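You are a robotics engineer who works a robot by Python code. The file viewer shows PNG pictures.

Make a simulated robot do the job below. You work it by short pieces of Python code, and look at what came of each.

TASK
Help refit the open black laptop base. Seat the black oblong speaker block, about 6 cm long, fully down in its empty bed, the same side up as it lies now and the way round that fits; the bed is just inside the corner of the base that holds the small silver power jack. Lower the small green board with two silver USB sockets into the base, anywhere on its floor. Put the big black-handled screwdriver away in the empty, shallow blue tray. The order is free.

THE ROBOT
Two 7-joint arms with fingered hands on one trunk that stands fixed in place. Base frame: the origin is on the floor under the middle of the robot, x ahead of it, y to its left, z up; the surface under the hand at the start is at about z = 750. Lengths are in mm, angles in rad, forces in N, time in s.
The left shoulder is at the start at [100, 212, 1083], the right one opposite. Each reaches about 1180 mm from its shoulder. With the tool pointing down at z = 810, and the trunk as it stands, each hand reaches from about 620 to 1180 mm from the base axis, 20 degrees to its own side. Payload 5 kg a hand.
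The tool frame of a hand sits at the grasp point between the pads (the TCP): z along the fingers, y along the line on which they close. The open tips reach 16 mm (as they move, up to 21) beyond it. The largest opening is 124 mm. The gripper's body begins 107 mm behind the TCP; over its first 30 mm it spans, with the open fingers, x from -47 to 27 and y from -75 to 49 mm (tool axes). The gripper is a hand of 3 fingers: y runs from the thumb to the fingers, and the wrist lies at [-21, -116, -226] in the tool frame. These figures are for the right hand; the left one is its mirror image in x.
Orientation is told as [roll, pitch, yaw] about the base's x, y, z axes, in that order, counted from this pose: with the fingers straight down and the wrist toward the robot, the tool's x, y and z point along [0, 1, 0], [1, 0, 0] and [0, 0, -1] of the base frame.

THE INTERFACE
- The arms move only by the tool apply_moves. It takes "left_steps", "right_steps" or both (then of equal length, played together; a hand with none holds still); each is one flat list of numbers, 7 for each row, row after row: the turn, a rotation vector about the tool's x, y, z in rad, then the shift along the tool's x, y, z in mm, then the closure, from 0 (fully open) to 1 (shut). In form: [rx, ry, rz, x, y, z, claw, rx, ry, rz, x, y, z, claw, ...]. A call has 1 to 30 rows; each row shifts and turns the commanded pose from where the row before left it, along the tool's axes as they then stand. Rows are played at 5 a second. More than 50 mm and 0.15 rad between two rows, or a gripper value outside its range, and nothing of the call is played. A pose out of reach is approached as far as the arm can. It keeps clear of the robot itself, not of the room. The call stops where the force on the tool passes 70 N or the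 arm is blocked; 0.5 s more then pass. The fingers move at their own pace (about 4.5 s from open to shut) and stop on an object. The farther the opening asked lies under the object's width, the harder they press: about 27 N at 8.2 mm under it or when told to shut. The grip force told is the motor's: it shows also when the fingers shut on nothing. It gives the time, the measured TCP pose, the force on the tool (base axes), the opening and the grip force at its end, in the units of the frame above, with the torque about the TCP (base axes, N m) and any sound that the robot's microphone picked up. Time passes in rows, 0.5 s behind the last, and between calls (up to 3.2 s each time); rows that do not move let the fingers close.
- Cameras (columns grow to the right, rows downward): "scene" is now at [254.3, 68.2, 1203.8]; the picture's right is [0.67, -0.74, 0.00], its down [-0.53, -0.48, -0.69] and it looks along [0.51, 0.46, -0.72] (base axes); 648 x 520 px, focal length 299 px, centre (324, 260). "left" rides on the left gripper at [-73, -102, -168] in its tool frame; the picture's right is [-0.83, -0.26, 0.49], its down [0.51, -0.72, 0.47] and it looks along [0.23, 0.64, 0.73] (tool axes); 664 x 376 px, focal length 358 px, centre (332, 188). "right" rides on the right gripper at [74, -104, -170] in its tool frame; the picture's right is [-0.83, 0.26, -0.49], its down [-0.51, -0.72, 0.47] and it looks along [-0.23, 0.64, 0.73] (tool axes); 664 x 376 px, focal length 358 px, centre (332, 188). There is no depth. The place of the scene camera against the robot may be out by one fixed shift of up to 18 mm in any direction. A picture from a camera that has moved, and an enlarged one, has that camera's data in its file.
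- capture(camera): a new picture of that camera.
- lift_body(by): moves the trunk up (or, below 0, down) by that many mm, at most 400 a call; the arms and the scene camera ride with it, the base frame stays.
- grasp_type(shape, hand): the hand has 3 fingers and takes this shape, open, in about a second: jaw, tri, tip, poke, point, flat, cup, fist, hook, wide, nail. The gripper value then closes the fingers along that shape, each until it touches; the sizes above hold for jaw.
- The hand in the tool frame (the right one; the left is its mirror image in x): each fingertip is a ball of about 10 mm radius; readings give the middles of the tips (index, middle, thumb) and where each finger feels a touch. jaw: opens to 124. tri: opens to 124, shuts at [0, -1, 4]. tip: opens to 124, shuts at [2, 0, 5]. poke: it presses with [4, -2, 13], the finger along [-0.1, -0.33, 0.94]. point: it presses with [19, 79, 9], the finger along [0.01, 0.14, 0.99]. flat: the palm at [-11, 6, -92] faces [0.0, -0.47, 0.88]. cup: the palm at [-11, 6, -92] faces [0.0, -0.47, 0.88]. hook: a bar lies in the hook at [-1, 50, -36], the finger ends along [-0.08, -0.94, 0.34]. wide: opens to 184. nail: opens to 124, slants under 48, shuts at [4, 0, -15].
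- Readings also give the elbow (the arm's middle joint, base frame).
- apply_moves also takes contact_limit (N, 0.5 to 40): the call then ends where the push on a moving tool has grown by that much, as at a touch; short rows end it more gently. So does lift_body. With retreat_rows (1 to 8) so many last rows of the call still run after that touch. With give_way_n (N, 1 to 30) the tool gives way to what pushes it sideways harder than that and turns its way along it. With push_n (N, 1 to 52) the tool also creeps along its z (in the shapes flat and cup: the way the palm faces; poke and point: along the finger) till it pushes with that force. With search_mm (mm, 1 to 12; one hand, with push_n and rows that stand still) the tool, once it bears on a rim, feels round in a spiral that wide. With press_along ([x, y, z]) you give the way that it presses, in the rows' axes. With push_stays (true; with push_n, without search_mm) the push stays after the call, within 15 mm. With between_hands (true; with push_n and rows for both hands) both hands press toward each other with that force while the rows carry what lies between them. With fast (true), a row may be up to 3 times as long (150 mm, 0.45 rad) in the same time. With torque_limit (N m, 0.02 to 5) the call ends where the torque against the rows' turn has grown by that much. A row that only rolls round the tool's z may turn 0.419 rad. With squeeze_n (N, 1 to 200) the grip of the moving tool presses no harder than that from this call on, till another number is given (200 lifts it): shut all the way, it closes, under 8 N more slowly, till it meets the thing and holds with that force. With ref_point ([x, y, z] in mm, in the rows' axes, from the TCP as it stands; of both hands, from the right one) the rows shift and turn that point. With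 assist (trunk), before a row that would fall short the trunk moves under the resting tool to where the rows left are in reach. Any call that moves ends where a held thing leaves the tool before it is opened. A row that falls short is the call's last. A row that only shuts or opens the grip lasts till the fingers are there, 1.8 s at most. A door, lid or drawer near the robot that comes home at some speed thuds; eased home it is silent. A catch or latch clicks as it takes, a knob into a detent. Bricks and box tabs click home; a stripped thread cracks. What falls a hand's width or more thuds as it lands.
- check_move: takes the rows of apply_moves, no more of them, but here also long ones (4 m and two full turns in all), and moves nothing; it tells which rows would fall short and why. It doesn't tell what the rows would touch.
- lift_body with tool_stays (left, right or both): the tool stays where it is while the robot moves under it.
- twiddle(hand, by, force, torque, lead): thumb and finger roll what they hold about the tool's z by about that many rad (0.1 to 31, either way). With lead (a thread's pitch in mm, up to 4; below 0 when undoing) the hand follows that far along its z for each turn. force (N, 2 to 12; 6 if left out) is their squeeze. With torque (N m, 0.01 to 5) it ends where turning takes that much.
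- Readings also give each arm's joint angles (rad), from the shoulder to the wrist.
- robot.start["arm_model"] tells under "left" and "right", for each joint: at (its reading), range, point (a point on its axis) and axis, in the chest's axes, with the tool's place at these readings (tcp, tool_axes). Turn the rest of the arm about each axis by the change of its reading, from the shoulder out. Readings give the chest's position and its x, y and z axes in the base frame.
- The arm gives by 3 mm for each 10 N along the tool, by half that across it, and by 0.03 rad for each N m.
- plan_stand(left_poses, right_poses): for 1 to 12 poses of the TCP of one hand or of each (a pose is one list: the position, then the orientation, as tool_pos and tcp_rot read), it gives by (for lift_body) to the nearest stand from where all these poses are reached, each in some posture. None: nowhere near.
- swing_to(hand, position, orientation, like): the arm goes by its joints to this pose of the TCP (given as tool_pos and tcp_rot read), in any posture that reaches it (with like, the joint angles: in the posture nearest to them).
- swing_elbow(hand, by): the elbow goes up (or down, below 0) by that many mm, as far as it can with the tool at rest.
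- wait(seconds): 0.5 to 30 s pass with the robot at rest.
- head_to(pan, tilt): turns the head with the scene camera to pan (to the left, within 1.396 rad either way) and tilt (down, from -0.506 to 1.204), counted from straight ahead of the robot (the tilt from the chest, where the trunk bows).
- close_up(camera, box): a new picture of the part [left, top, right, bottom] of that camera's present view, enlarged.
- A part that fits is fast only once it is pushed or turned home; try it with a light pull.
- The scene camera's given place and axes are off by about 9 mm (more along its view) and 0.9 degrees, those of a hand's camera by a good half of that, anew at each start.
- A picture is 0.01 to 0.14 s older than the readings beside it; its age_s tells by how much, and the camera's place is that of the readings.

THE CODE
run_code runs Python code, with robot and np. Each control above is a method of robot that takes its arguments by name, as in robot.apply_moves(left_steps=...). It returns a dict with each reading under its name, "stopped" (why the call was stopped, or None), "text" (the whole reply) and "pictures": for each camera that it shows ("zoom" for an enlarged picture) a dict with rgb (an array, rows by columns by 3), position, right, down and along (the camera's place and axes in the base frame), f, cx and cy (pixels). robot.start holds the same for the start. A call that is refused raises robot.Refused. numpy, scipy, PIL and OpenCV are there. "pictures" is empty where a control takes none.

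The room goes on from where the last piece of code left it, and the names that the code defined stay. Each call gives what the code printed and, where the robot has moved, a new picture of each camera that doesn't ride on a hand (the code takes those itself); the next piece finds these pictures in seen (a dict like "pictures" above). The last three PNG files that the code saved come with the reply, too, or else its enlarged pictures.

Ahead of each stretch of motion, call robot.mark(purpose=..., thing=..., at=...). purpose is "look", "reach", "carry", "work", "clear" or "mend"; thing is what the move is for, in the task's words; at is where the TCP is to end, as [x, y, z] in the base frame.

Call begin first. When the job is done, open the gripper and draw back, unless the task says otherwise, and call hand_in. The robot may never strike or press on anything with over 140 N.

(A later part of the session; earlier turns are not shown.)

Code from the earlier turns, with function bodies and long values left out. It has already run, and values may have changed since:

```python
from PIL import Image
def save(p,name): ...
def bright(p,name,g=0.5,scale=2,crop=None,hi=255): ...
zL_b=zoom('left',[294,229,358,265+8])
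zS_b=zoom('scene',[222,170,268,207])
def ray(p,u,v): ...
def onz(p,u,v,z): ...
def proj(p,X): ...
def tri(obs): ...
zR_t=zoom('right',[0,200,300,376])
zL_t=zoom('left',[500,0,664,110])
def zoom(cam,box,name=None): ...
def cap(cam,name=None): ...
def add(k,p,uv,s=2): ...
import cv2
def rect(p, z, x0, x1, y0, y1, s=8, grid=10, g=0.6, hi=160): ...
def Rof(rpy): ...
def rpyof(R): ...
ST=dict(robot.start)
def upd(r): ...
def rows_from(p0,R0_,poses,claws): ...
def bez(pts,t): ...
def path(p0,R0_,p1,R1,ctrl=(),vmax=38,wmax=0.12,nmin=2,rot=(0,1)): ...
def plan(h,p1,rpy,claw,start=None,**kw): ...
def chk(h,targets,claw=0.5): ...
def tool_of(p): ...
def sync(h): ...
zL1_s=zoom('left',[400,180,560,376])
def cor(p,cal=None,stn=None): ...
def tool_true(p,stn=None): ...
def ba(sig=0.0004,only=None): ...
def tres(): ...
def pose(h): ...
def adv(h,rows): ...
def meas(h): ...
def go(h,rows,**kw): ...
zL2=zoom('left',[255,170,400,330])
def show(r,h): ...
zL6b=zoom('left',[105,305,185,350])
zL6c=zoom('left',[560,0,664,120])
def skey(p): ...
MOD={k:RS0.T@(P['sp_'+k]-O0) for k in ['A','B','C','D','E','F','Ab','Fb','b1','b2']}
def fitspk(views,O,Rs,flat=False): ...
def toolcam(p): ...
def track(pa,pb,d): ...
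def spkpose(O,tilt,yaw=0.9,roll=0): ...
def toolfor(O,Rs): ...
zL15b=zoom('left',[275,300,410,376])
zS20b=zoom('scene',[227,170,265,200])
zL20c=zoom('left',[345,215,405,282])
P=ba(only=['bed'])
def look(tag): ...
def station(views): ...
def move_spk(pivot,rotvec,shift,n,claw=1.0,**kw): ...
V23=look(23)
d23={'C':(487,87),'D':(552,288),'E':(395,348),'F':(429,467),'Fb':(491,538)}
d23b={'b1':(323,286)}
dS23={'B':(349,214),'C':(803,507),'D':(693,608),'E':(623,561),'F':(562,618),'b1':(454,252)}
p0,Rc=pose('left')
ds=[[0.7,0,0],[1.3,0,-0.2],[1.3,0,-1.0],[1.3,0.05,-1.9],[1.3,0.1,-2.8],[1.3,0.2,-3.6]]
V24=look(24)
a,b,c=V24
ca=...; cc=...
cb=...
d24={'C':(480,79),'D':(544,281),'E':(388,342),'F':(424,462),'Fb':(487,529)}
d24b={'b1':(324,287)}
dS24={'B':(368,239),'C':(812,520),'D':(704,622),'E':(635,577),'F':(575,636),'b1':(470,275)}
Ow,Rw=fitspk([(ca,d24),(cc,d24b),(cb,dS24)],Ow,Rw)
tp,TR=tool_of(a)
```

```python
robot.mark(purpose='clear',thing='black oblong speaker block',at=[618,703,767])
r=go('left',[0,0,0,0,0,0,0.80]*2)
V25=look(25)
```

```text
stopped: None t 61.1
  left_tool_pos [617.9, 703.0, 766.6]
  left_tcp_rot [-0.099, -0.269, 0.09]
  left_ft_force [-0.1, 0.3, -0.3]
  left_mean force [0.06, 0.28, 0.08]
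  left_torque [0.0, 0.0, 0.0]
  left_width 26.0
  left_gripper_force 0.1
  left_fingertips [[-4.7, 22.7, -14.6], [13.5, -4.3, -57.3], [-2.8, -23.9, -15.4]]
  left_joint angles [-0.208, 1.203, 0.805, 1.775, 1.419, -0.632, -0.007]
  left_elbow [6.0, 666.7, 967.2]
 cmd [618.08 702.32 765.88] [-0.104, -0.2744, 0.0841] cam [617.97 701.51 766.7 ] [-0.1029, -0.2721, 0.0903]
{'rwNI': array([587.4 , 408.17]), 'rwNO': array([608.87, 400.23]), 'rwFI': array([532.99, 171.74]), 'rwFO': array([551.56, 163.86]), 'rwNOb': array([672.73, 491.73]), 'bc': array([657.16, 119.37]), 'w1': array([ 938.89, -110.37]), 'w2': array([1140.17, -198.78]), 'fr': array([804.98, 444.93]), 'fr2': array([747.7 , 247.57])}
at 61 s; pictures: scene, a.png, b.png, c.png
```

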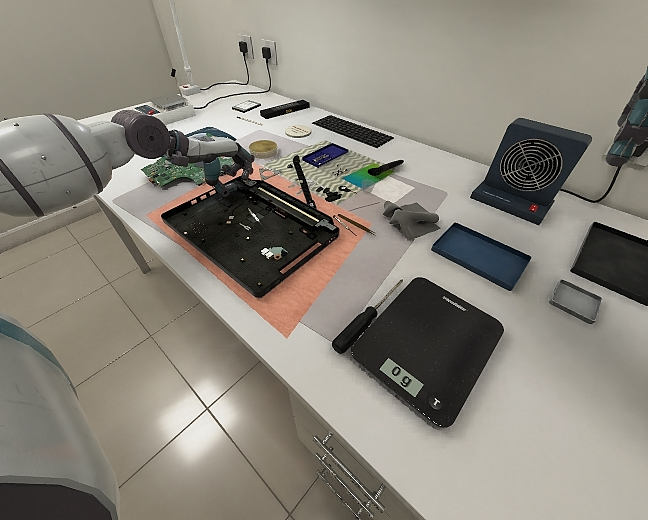

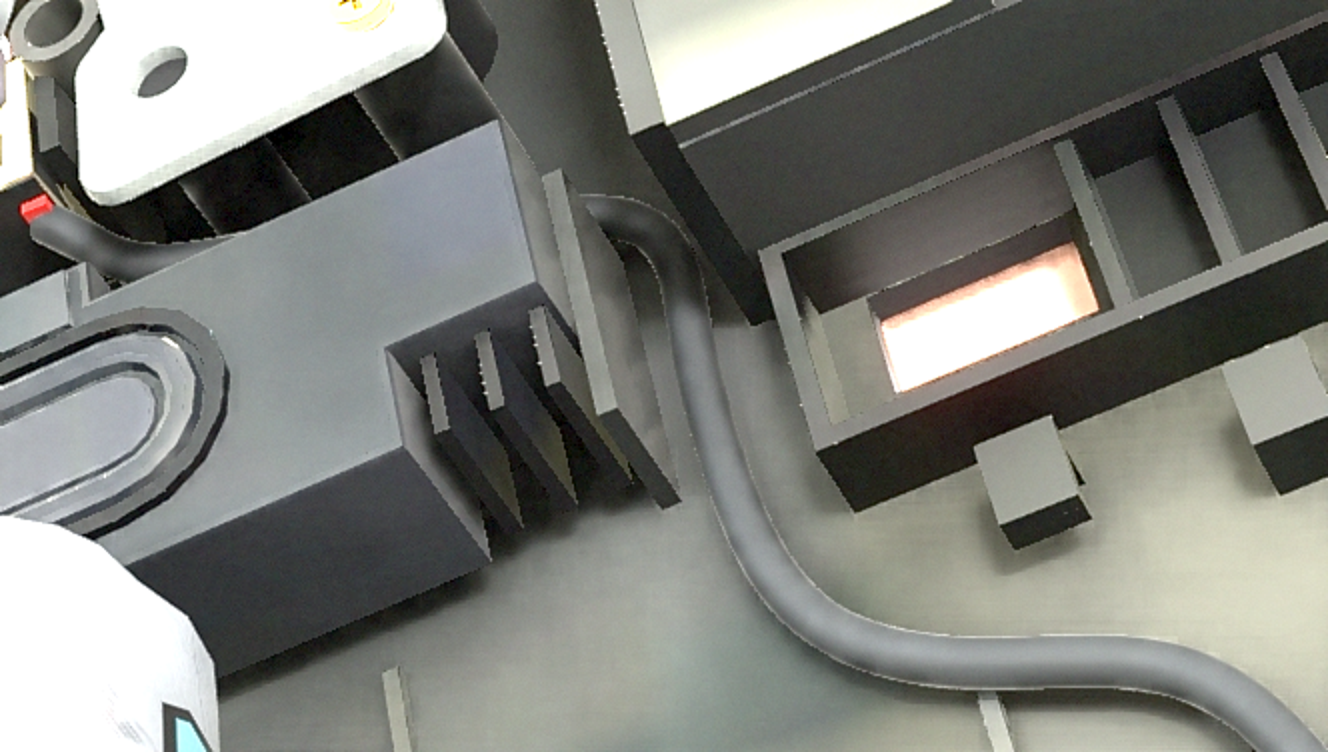

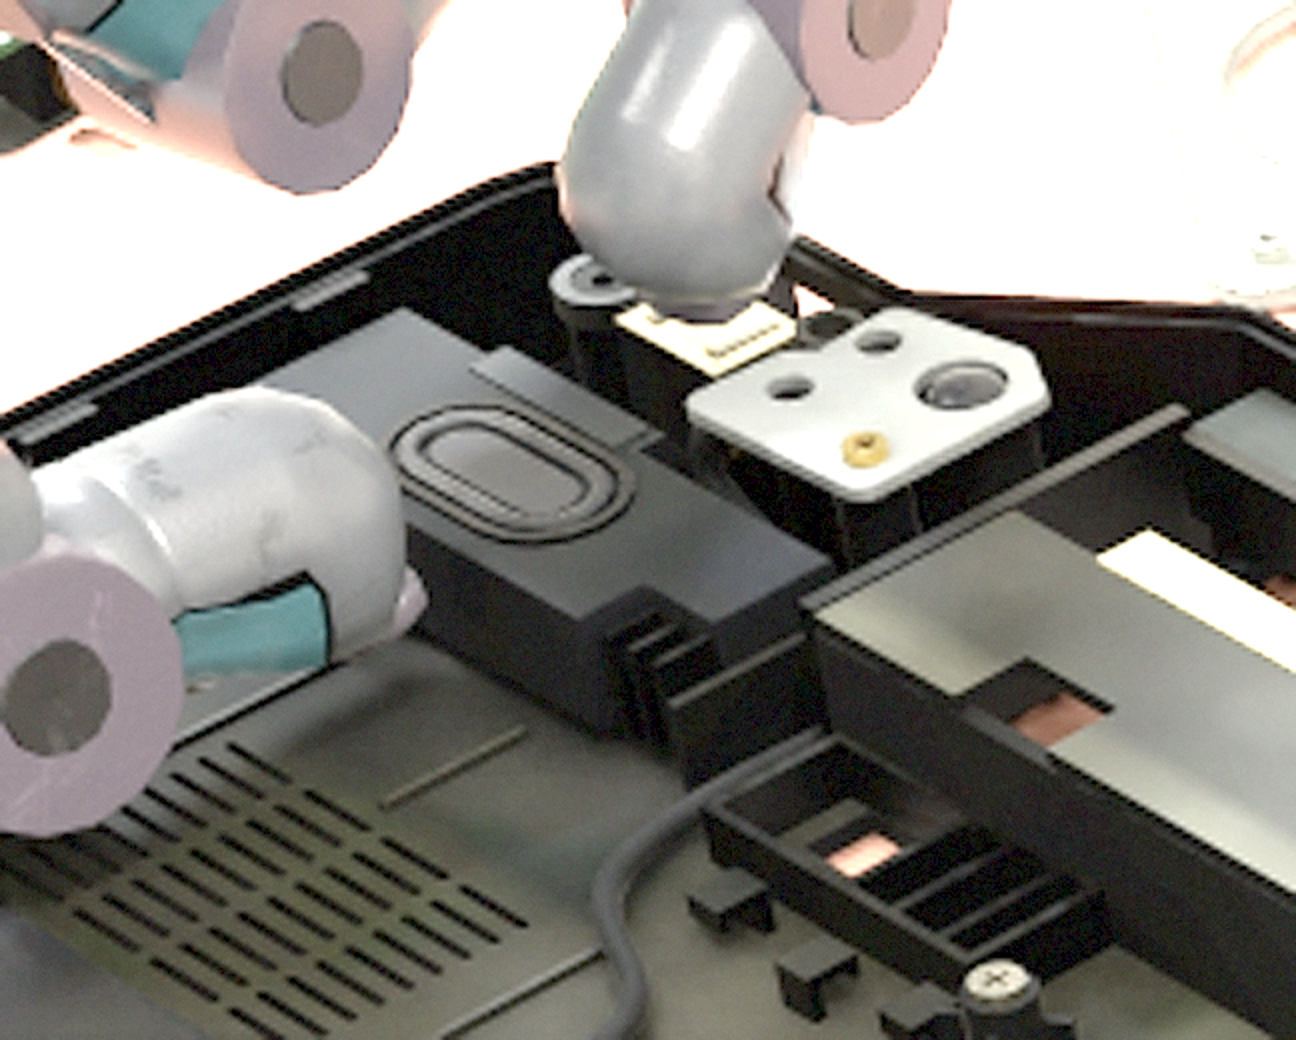

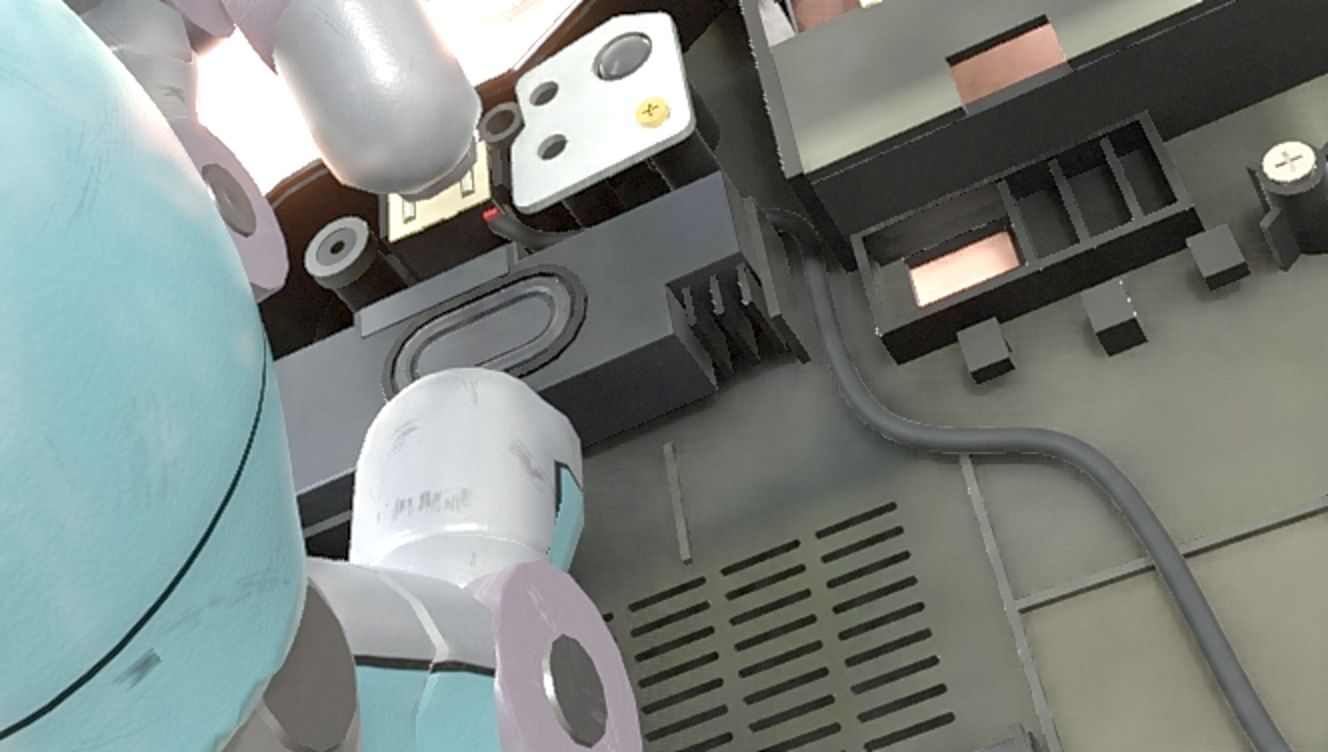

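```python
a,b,c=V25
ca,cc=station([(a,{'rwNI':(596,415),'rwNO':(618,407),'rwFI':(542,177),'rwFO':(561,170),'rwNOb':(682,500),'bc':(667,123),'fr':(816,452),'fr2':(758,254)}),(c,{'w1':(946,57),'w2':(1046,15),'line':(668,444),'line2':(685,560),'screw':(650,109),'hole':(552,147),'boss':(337,248)})])
cb,=station([(b,{'screw':(864,444),'bc':(813,615),'w1':(1031,658),'w2':(1120,711),'fr':(702,807),'line':(525,734),'line2':(382,806)})])
d25={'C':(499,119),'D':(538,281),'E':(384,348),'F':(403,446),'Fb':(493,561)}
d25b={'b1':(353,313)}
dS25={'B':(403,306),'C':(834,563),'D':(713,627),'E':(645,585),'F':(579,621),'b1':(505,345)}
Ow,Rw=fitspk([(ca,d25),(cc,d25b),(cb,dS25)],*spkpose([615,697.7,761],0))
for k in ['A','B','Ab','Bb','C','D','Cb','Db','Fb']: print(k,Ow+Rw@MOD[k])
print('pad2 top',tri([(cor(zL20c),624/2,597/2),(cor(zL_b),766/2,287/2),(cor(zL15b),826/2,687/2)]),'pad1',tri([(cor(zL_b),399/2,502/2),(cor(zS_b),397/2,452/2),(cor(zL6b),374/2,432/2),(cor(zS20b),338/2,562/2)]))
```

```text
stn [0.02 0.02 0.77] rms 1.13
stn [-0.11 -0.    0.  ] rms 0.44
spk [614.47 697.72 761.25] [ 0.41 -0.7   1.47] rms 0.71 sd [0.17 0.08 0.15] [0.2  0.38 0.15]
A [602.38 725.65 771.31]
B [622.71 726.43 771.56]
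Ab [602.42 725.92 761.31]
Bb [622.83 726.5  761.57]
C [623.53 669.25 771.15]
D [611.33 669.09 771.  ]
Cb [623.65 669.32 761.15]
Db [611.45 669.17 761.  ]
Fb [604.22 677.4  760.98]
pad2 top (array([614.88, 677.02, 760.94]), [0.11, 0.03, 0.1]) pad1 (array([614.32, 718.43, 760.58]), [0.02, 0.03, 0.08, 0.07])
at 61 s; pictures: none, as the robot has not moved
```

```python
p0,Rc=pose('left');tp,_=tool_of(cap('left'));off=p0-(tp+np.array(ST['left_tool_pos']))/2
rp=[-0.05,-0.27,0.28];Rp=Rof(rp);TH=np.array([-2.8,-23.9,-15.4])
pp=np.array([613,715.5,786.5])-Rp@TH+off
robot.mark(purpose='work',thing='black oblong speaker block',at=[float(round(v)) for v in pp-[0,0,3.5]])
rows=plan('left',pp,rp,0.80,ctrl=[p0+[-1,0,24],pp+[-4,-4,12]],vmax=6,rot=(0.2,0.95))
for i in range(len(rows)//7):
    q,Q=adv('left',rows[:7*i+7]);print(q+Q@TH,q+Q@[-4.7,22.7,-14.6],q+Q@[13,-50,-25])
r=go('left',rows)
p0,Rc=pose('left')
r=go('left',rows_from(p0,Rc,[(p0-[0,0,0.8*i],Rc) for i in range(1,11)],[0.80]*10),contact_limit=5)
a=zoom('left',[300,215,480,340]); bright(a,'a.png',g=0.6,hi=160)
b=zoom('scene',[222,165,268,202]); bright(b,'b.png',g=0.6,hi=110)
```

```text
[591.01 698.86 775.56] [636.04 700.68 787.61] [562.44 713.23 776.1 ]
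[591.05 699.03 778.3 ] [636.08 700.84 790.35] [562.48 713.39 778.84]
[591.53 699.73 782.58] [636.56 701.54 794.63] [562.96 714.09 783.12]
[593.3  701.15 787.87] [638.3  703.84 799.88] [564.44 714.91 788.52]
[596.42 703.38 791.8 ] [641.32 707.62 803.72] [567.07 716.06 792.64]
[600.47 706.24 793.72] [645.17 712.32 805.57] [570.59 717.62 794.77]
[604.83 709.3  793.61] [649.26 717.22 805.4 ] [574.49 719.33 794.86]
[608.98 712.25 791.6 ] [653.11 721.77 803.36] [578.28 721.1  793.01]
[611.56 714.15 788.92] [655.49 724.53 800.67] [580.68 722.35 790.41]
[612.78 715.19 786.73] [656.65 725.79 798.48] [581.85 723.21 788.24]
[613.15 715.56 785.73] [657.03 726.17 797.48] [582.23 723.59 787.25]
stopped: None t 63.6
  left_tool_pos [638.9, 723.4, 779.1]
  left_tcp_rot [-0.048, -0.268, 0.279]
  left_ft_force [0.1, 1.0, 0.0]
  left_torque [-0.03, 0.03, 0.0]
  left_width 26.0
  left_gripper_force 0.2
  left_fingertips [[-4.7, 22.7, -14.6], [13.5, -4.3, -57.3], [-2.8, -23.9, -15.4]]
  left_joint angles [-0.195, 1.253, 0.782, 1.801, 1.047, -0.67, 0.44]
  left_elbow [24.6, 674.1, 982.3]
 cmd [638.71 725.02 777.14] [-0.05, -0.27, 0.28] cam [638.33 725.06 777.58] [-0.0517, -0.268, 0.2816]
stopped: None t 65.8
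  left_tool_pos [639.3, 723.8, 770.9]
  left_tcp_rot [-0.05, -0.268, 0.279]
  left_ft_force [0.4, 1.2, 3.6]
  left_torque [0.02, 0.08, 0.0]
  left_width 26.0
  left_gripper_force 0.0
  left_fingertips [[-4.7, 22.7, -14.6], [13.5, -4.3, -57.3], [-2.9, -23.7, -17.3]]
  left_touch [None, None, [-1.0, -29.9, -8.6]]
  left_joint angles [-0.192, 1.257, 0.764, 1.796, 1.038, -0.656, 0.449]
  left_elbow [25.4, 673.4, 979.3]
 cmd [638.71 725.02 769.14] [-0.05, -0.27, 0.28] cam [639.8  724.37 771.62] [-0.0514, -0.2689, 0.2818]
at 66 s; pictures: scene, a.png, b.png
```

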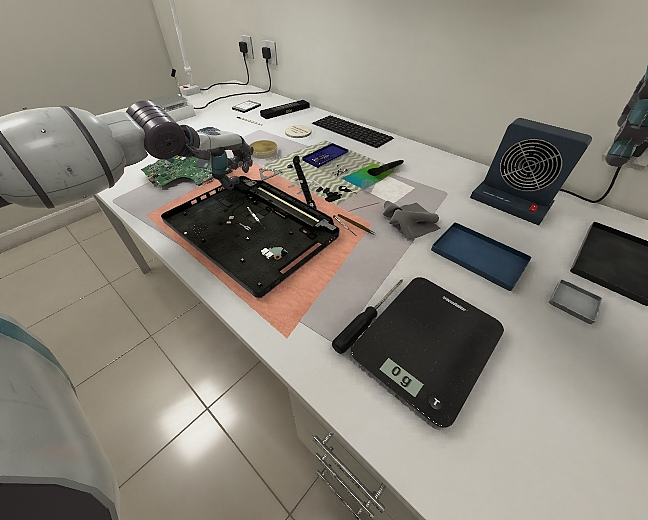

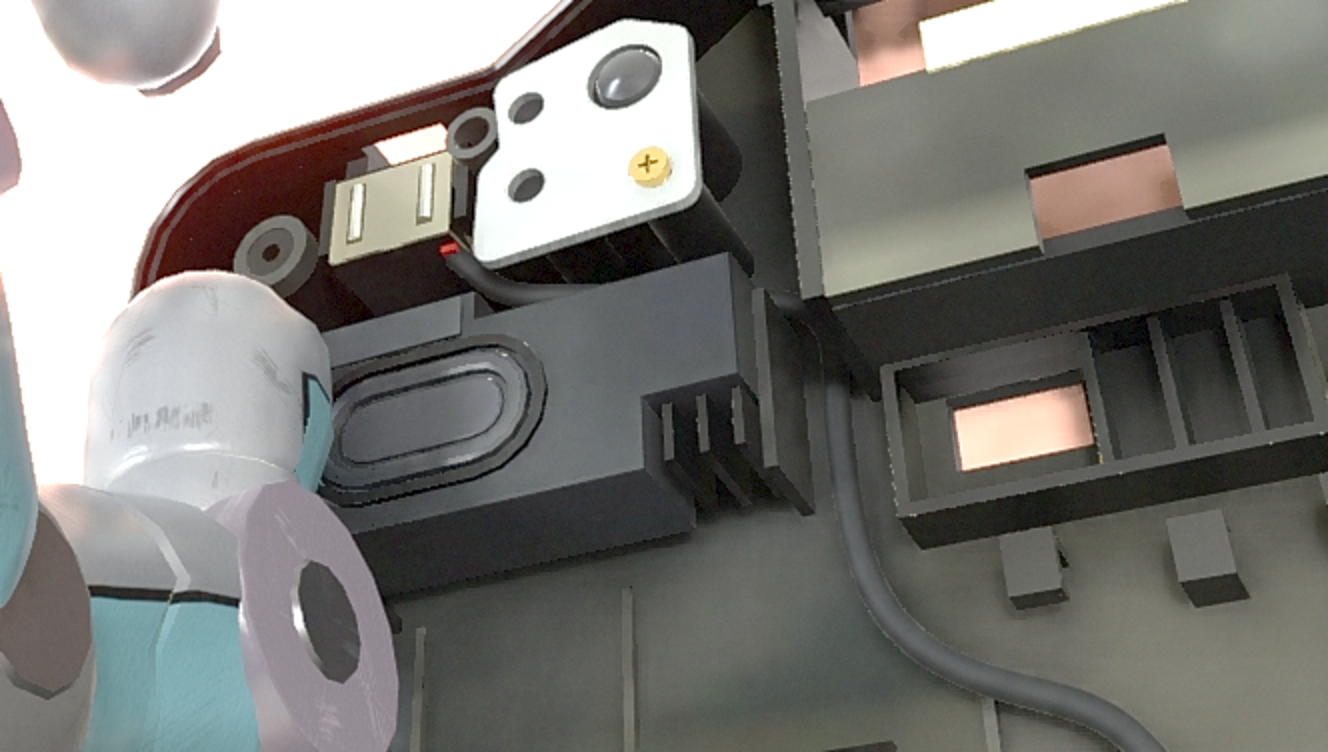

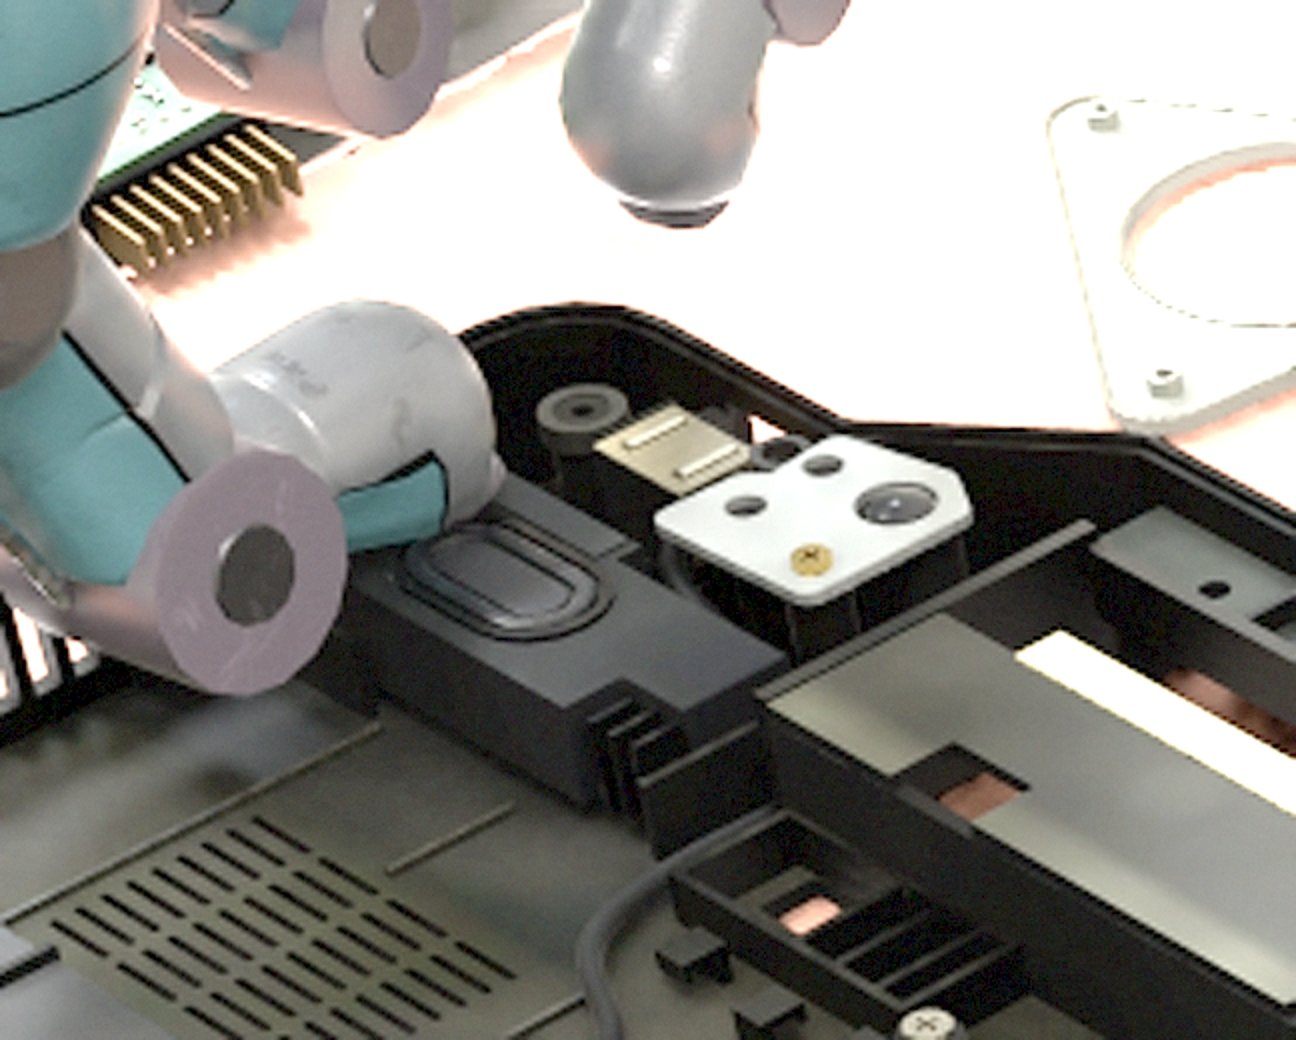

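```python
ca,=station([(a,{'w1':(1024,171),'w2':(1163,133),'line':(627,590),'screw':(647,163),'hole':(526,185),'boss':(271,252),'bc':(825,297),'rwNI':(763,468),'rwFI':(751,290),'fr':(897,518)})])
cb,=station([(b,{'screw':(811,555),'hole':(746,505),'boss':(581,410),'bc':(771,703),'w1':(953,742),'w2':(1031,787),'line':(514,806)})])
fitspk([(ca,{'C':(728,252),'D':(740,372),'E':(641,397),'F':(645,468),'b2':(474,292)}),(cb,{'C':(791,656),'D':(682,713),'E':(622,677),'F':(563,709)})],Ow,Rw)
zS30=zoom('scene',[322,272,432,360]); bright(zS30,'a.png',g=0.6)
Image.fromarray(rect(zS30,765.3,420,660,160,260,s=6,grid=10,g=0.6,hi=220).transpose(1,0,2)[:,::-1].copy()).save('b.png')
Image.fromarray(rect(zR_t,765,740,880,35,230,s=6,grid=10,g=0.7,hi=220)).save('c.png')
c=cor(zS30)
chk('left',[[625,700,850,0,-0.1,0.1],[560,450,880,0,0,-0.8],[490,215,820,0,0,-1.57],[490,240,768,0,0,-1.57],[490,240,850,0,0,-1.57],[790,100,840,0,0,-0.57],[790,100,770,0,0,-0.57]])
chk('right',[[640,120,950,0,0,0.8],[490,215,820,0,0,1.57],[490,240,768,0,0,1.57],[490,240,850,0,0,1.57],[790,160,840,0,0,0.57],[790,160,770,0,0,0.57]])
```

```text
stn [ 0.84 -0.   -0.6 ] rms 1.24
stn [-0.02  0.05 -0.02] rms 0.72
spk [614.68 697.51 761.49] [ 0.79 -0.72  1.91] rms 0.9 sd [0.21 0.13 0.26] [0.38 0.39 0.2 ]
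every row is in reach
left fingertips at the last pose, as now bent (base frame): [[808.0, 83.0, 784.0], [795.0, 113.0, 826.0], [771.0, 110.0, 786.0]]
every row is in reach
right fingertips at the last pose, as now bent (base frame): [[845.0, 207.0, 766.0], [859.0, 187.0, 765.0], [730.0, 122.0, 768.0]]
at 66 s; pictures: scene, a.png, b.png, c.png
```

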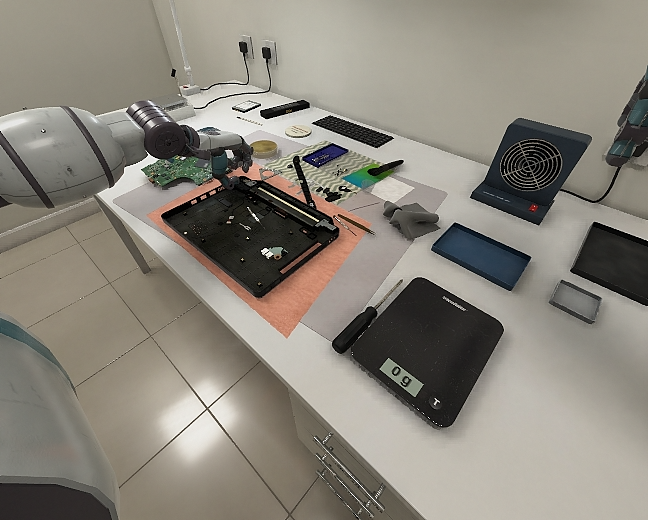

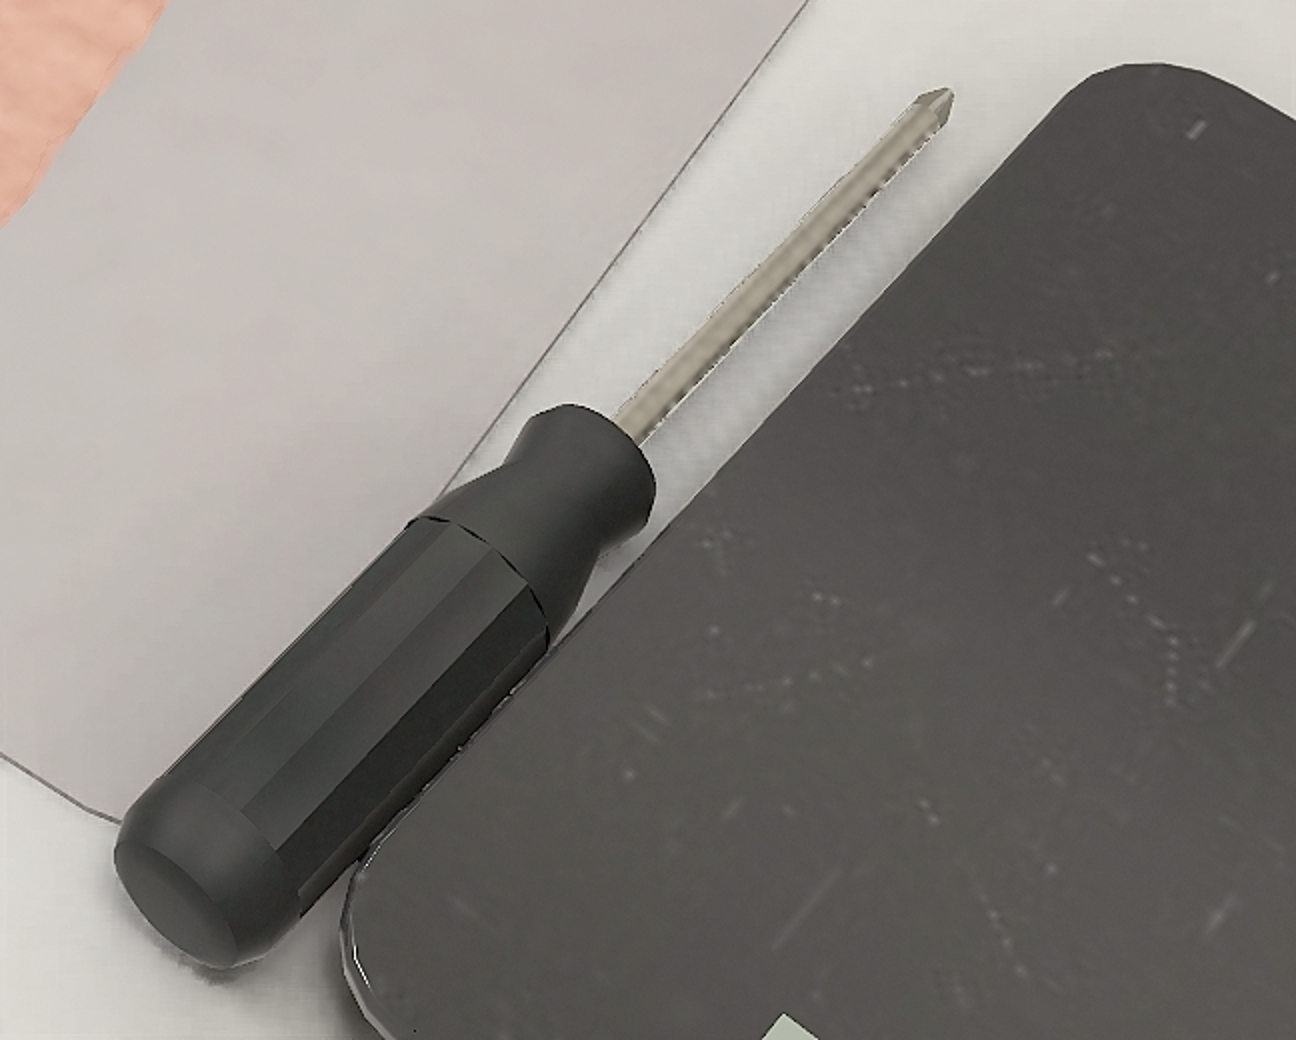

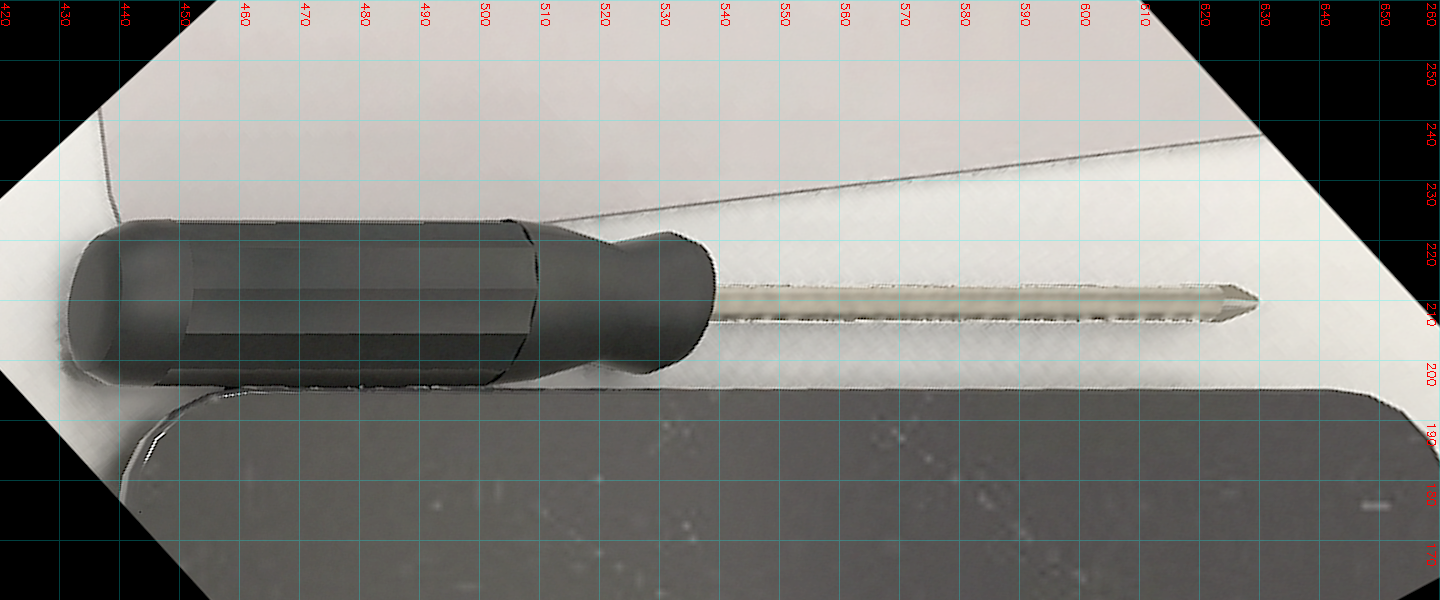

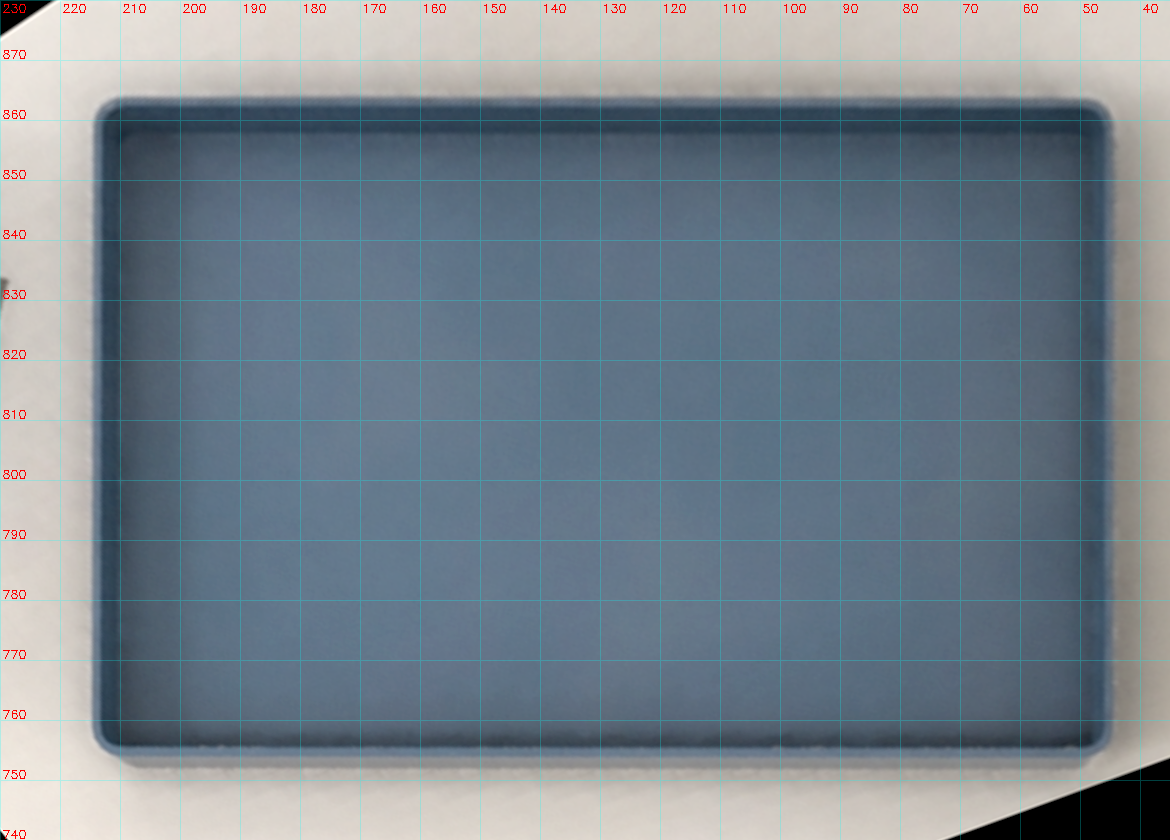

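```python
def yzline(p,uv):
    o,d=ray(cor(p),uv[0]/2,uv[1]/2);return o[1:],d[1:]
def yzint(l1,l2):
    t=np.linalg.solve(np.array([l1[1],-l2[1]]).T,l2[0]-l1[0]);return l1[0]+t[0]*l1[1]
print('rim',yzint(yzline(zL1_s,(560,330)),yzline(zL6c,(1100,282))),yzint(yzline(zL2,(1100,240)),yzline(zL6c,(1100,282))),yzint(yzline(zL2,(1100,240)),yzline(zL_t,(1230,417))))
print('top edge',yzint(yzline(zL2,(1226,440)),yzline(zL6c,(1100,250))))
print('scratch',P['scratch'],'tip',P['sd_tip'],'spots',P['g_spot'],P['spot2'],P['cl2'])
c=cor(zS30)
for nm,u1,u2 in [('neck',(506,463),(598,549)),('collar',(533,417),(648,519)),('body',(405,526),(550,648)),('body0',(161,779),(302,915))]:
    A=onz(c,u1[0]/2,u1[1]/2,765.5);B=onz(c,u2[0]/2,u2[1]/2,765.5);print(nm,(A+B)/2,'r',(A[1]-B[1])/2*np.cos(np.arctan(141/438)))
print('butt',onz(c,175/2,899/2,765.5))
def section(phi,delta,gap,thumb_on_scale,name,r=9.6):
    s=9;im=np.full((520,1300,3),255,np.uint8)
    T=lambda q:(int((q[0]-140)*s),int((800-q[1])*s))
    cv2.fillPoly(im,[np.array([T(q) for q in [(140,768.5),(192,768.5),(194.3,766.6),(194.3,765),(190,752),(140,752)]])],(90,90,90))
    cv2.line(im,T((140,752.3)),T((227,752.3)),(0,0,0),1);cv2.line(im,T((227,753)),T((290,753)),(0,0,0),1)
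    ax=np.array([209.4,765.3]);cv2.circle(im,T(ax),int(r*s),(0,0,0),2);cv2.circle(im,T(ax),int(10.6*s),(120,120,120),1);cv2.circle(im,T(ax),int(13.1*s),(180,180,180),1)
    sg=1 if thumb_on_scale else -1
    W=lambda y,z:ax+sg*y*np.array([np.cos(phi),-np.sin(phi)])+(z+5.6+delta)*np.array([-np.sin(phi),-np.cos(phi)])
    for sh,ball,kn,nail in [(18.7-gap/2,(-26.2,-16.3,11.3),(-52.5,-25.2,11),[(-18.7,-6.3),(-20,-5),(-30,-5.2),(-50,-15)]),(gap/2-18.3,(24.5,-14,9.3),(44,-20,9.4),[(18.3,-4.9),(19.5,-3.7),(28,-4.5),(42,-11)])]:
        for b in(ball,kn): cv2.circle(im,T(W(b[0]+sh,b[1])),int(b[2]*s),(200,80,0),1)
        cv2.polylines(im,[np.array([T(W(y+sh,z)) for y,z in nail])],False,(0,0,220),1)
    cv2.imwrite(name,im)
section(np.radians(20),3,25,True,'a.png');section(np.radians(20),3,25,False,'b.png')
```

```text
rim [194.96 765.11] [195.13 765.36] [195.13 765.44]
top edge [193.37 767.17]
scratch [645.77 174.97 769.28] tip [630.89 209.86 763.93] spots [677.78 262.6  752.82] [708.39 266.55 752.7 ] [837.61 232.05 752.03]
neck [521.12 209.83 765.5 ] r 8.965833450379522
collar [530.36 209.63 765.5 ] r 11.033517231838866
body [502.71 209.64 765.5 ] r 13.211014579294194
body0 [447.4  209.47 765.5 ] r 12.905786987795263
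butt [436.4  209.97 765.5 ]
at 66 s; pictures: a.png, b.png
```

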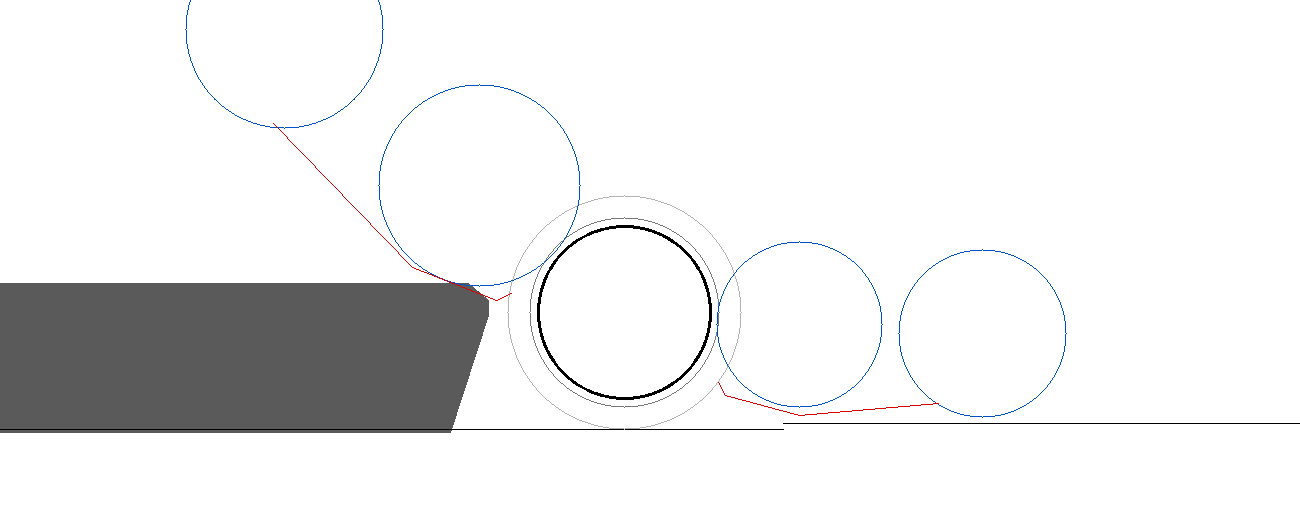

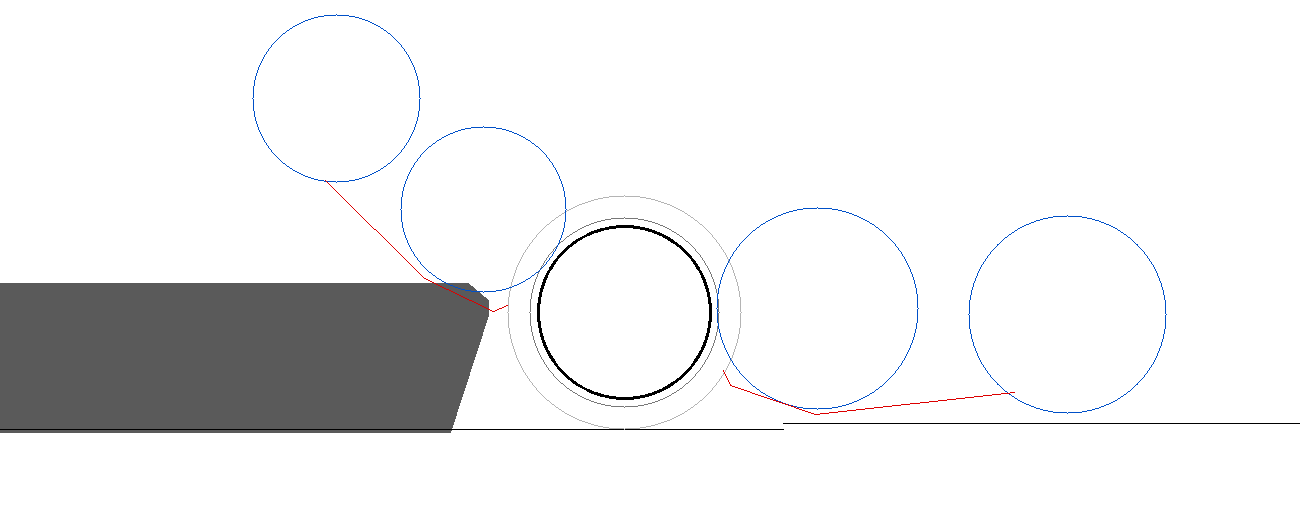

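```python
p0,Rc=pose('left')
robot.mark(purpose='clear',thing='black oblong speaker block',at=[600,730,930])
rowsL=plan('left',[600,730,930],[0,-0.1,0.15],0.80,ctrl=[p0+[0,0,90]],vmax=28,rot=(0.15,1))
phi=np.radians(19);rg=[0,phi,np.pi/2];Rg=Rof(rg)
AX=np.array([521,209.6,765.4]);pg=AX-Rg@[3.7,-0.2,-9.0]
ph=pg+[0,4,32]
rowsR=plan('right',ph,rg,0.80,ctrl=[[620,150,1000],ph+[0,5,80]],vmax=30,wmax=0.125,rot=(0,0.92))
print(pg,len(rowsR)//7)
c1=robot.check_move(left_steps=rowsL)['text'];c2=robot.check_move(right_steps=rowsR)['text'];print(c1,c2)
chk('right',[list(ph)+rg,list(pg)+rg,list(pg+[0,10,50])+rg,[810,125,810,0,0,0.56],[810,125,758,0,0,0.56]])
if c1.startswith('every') and c2.startswith('every'):
    r=go('left',rowsL)
    robot.mark(purpose='reach',thing='big black-handled screwdriver',at=[float(round(v)) for v in pg])
    r=upd(robot.grasp_type(shape='nail',hand='right'))
    r=go('right',rowsR)
    R31=cap('right');bright(R31,'a.png',g=0.7)
    zS31=zoom('scene',[315,255,425,360]); bright(zS31,'b.png',g=0.6)
    zS31b=zoom('scene',[222,170,268,207]); bright(zS31b,'c.png',g=0.6,hi=120)
```

```text
[524.7  206.86 756.83] 21
every row is in reach
left fingertips at the last pose, as now bent (base frame): [[623.0, 728.0, 947.0], [590.0, 741.0, 986.0], [577.0, 723.0, 945.0]] every row is in reach
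right fingertips at the last pose, as now bent (base frame): [[516.0, 278.0, 762.0], [541.0, 278.0, 761.0], [525.0, 143.0, 810.0]]
every row is in reach
right fingertips at the last pose, as now bent (base frame): [[866.0, 171.0, 754.0], [880.0, 151.0, 753.0], [749.0, 88.0, 756.0]]
stopped: None t 68.1
  left_tool_pos [600.6, 729.6, 929.6]
  left_tcp_rot [0.005, -0.098, 0.153]
  left_ft_force [-0.7, 0.4, 0.4]
  left_torque [-0.01, 0.02, -0.02]
  left_width 26.0
  left_gripper_force 0.1
  left_fingertips [[-4.7, 22.7, -14.6], [13.5, -4.3, -57.3], [-2.8, -23.1, -15.8]]
  left_joint angles [-0.157, 1.306, 1.107, 1.784, 1.347, -1.159, 0.127]
  left_elbow [42.4, 682.5, 1005.2]
 cmd [600. 730. 930.] [0.0, -0.1, 0.15] cam [602.32 729.34 929.9 ] [-0.0, -0.0977, 0.1528]
stopped: None t 73.6
  right_tool_pos [525.1, 211.0, 788.9]
  right_tcp_rot [0.001, 0.331, 1.57]
  right_ft_force [0.4, 0.2, 0.1]
  right_torque [0.04, -0.02, -0.03]
  right_width 25.3
  right_gripper_force 0.1
  right_fingertips [[4.7, 21.9, -14.7], [-12.8, -4.4, -57.4], [3.2, -24.0, -16.7]]
  right_joint angles [1.841, 0.157, -1.312, 1.906, 1.257, -1.55, 0.086]
  right_elbow [551.1, -250.9, 922.2]
 cmd [524.7  210.86 788.83] [0.0, 0.3316, 1.5708] cam [526.04 211.1  787.04] [-0.0008, 0.3297, 1.5683]
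at 74 s; pictures: scene, a.png, b.png, c.png
```

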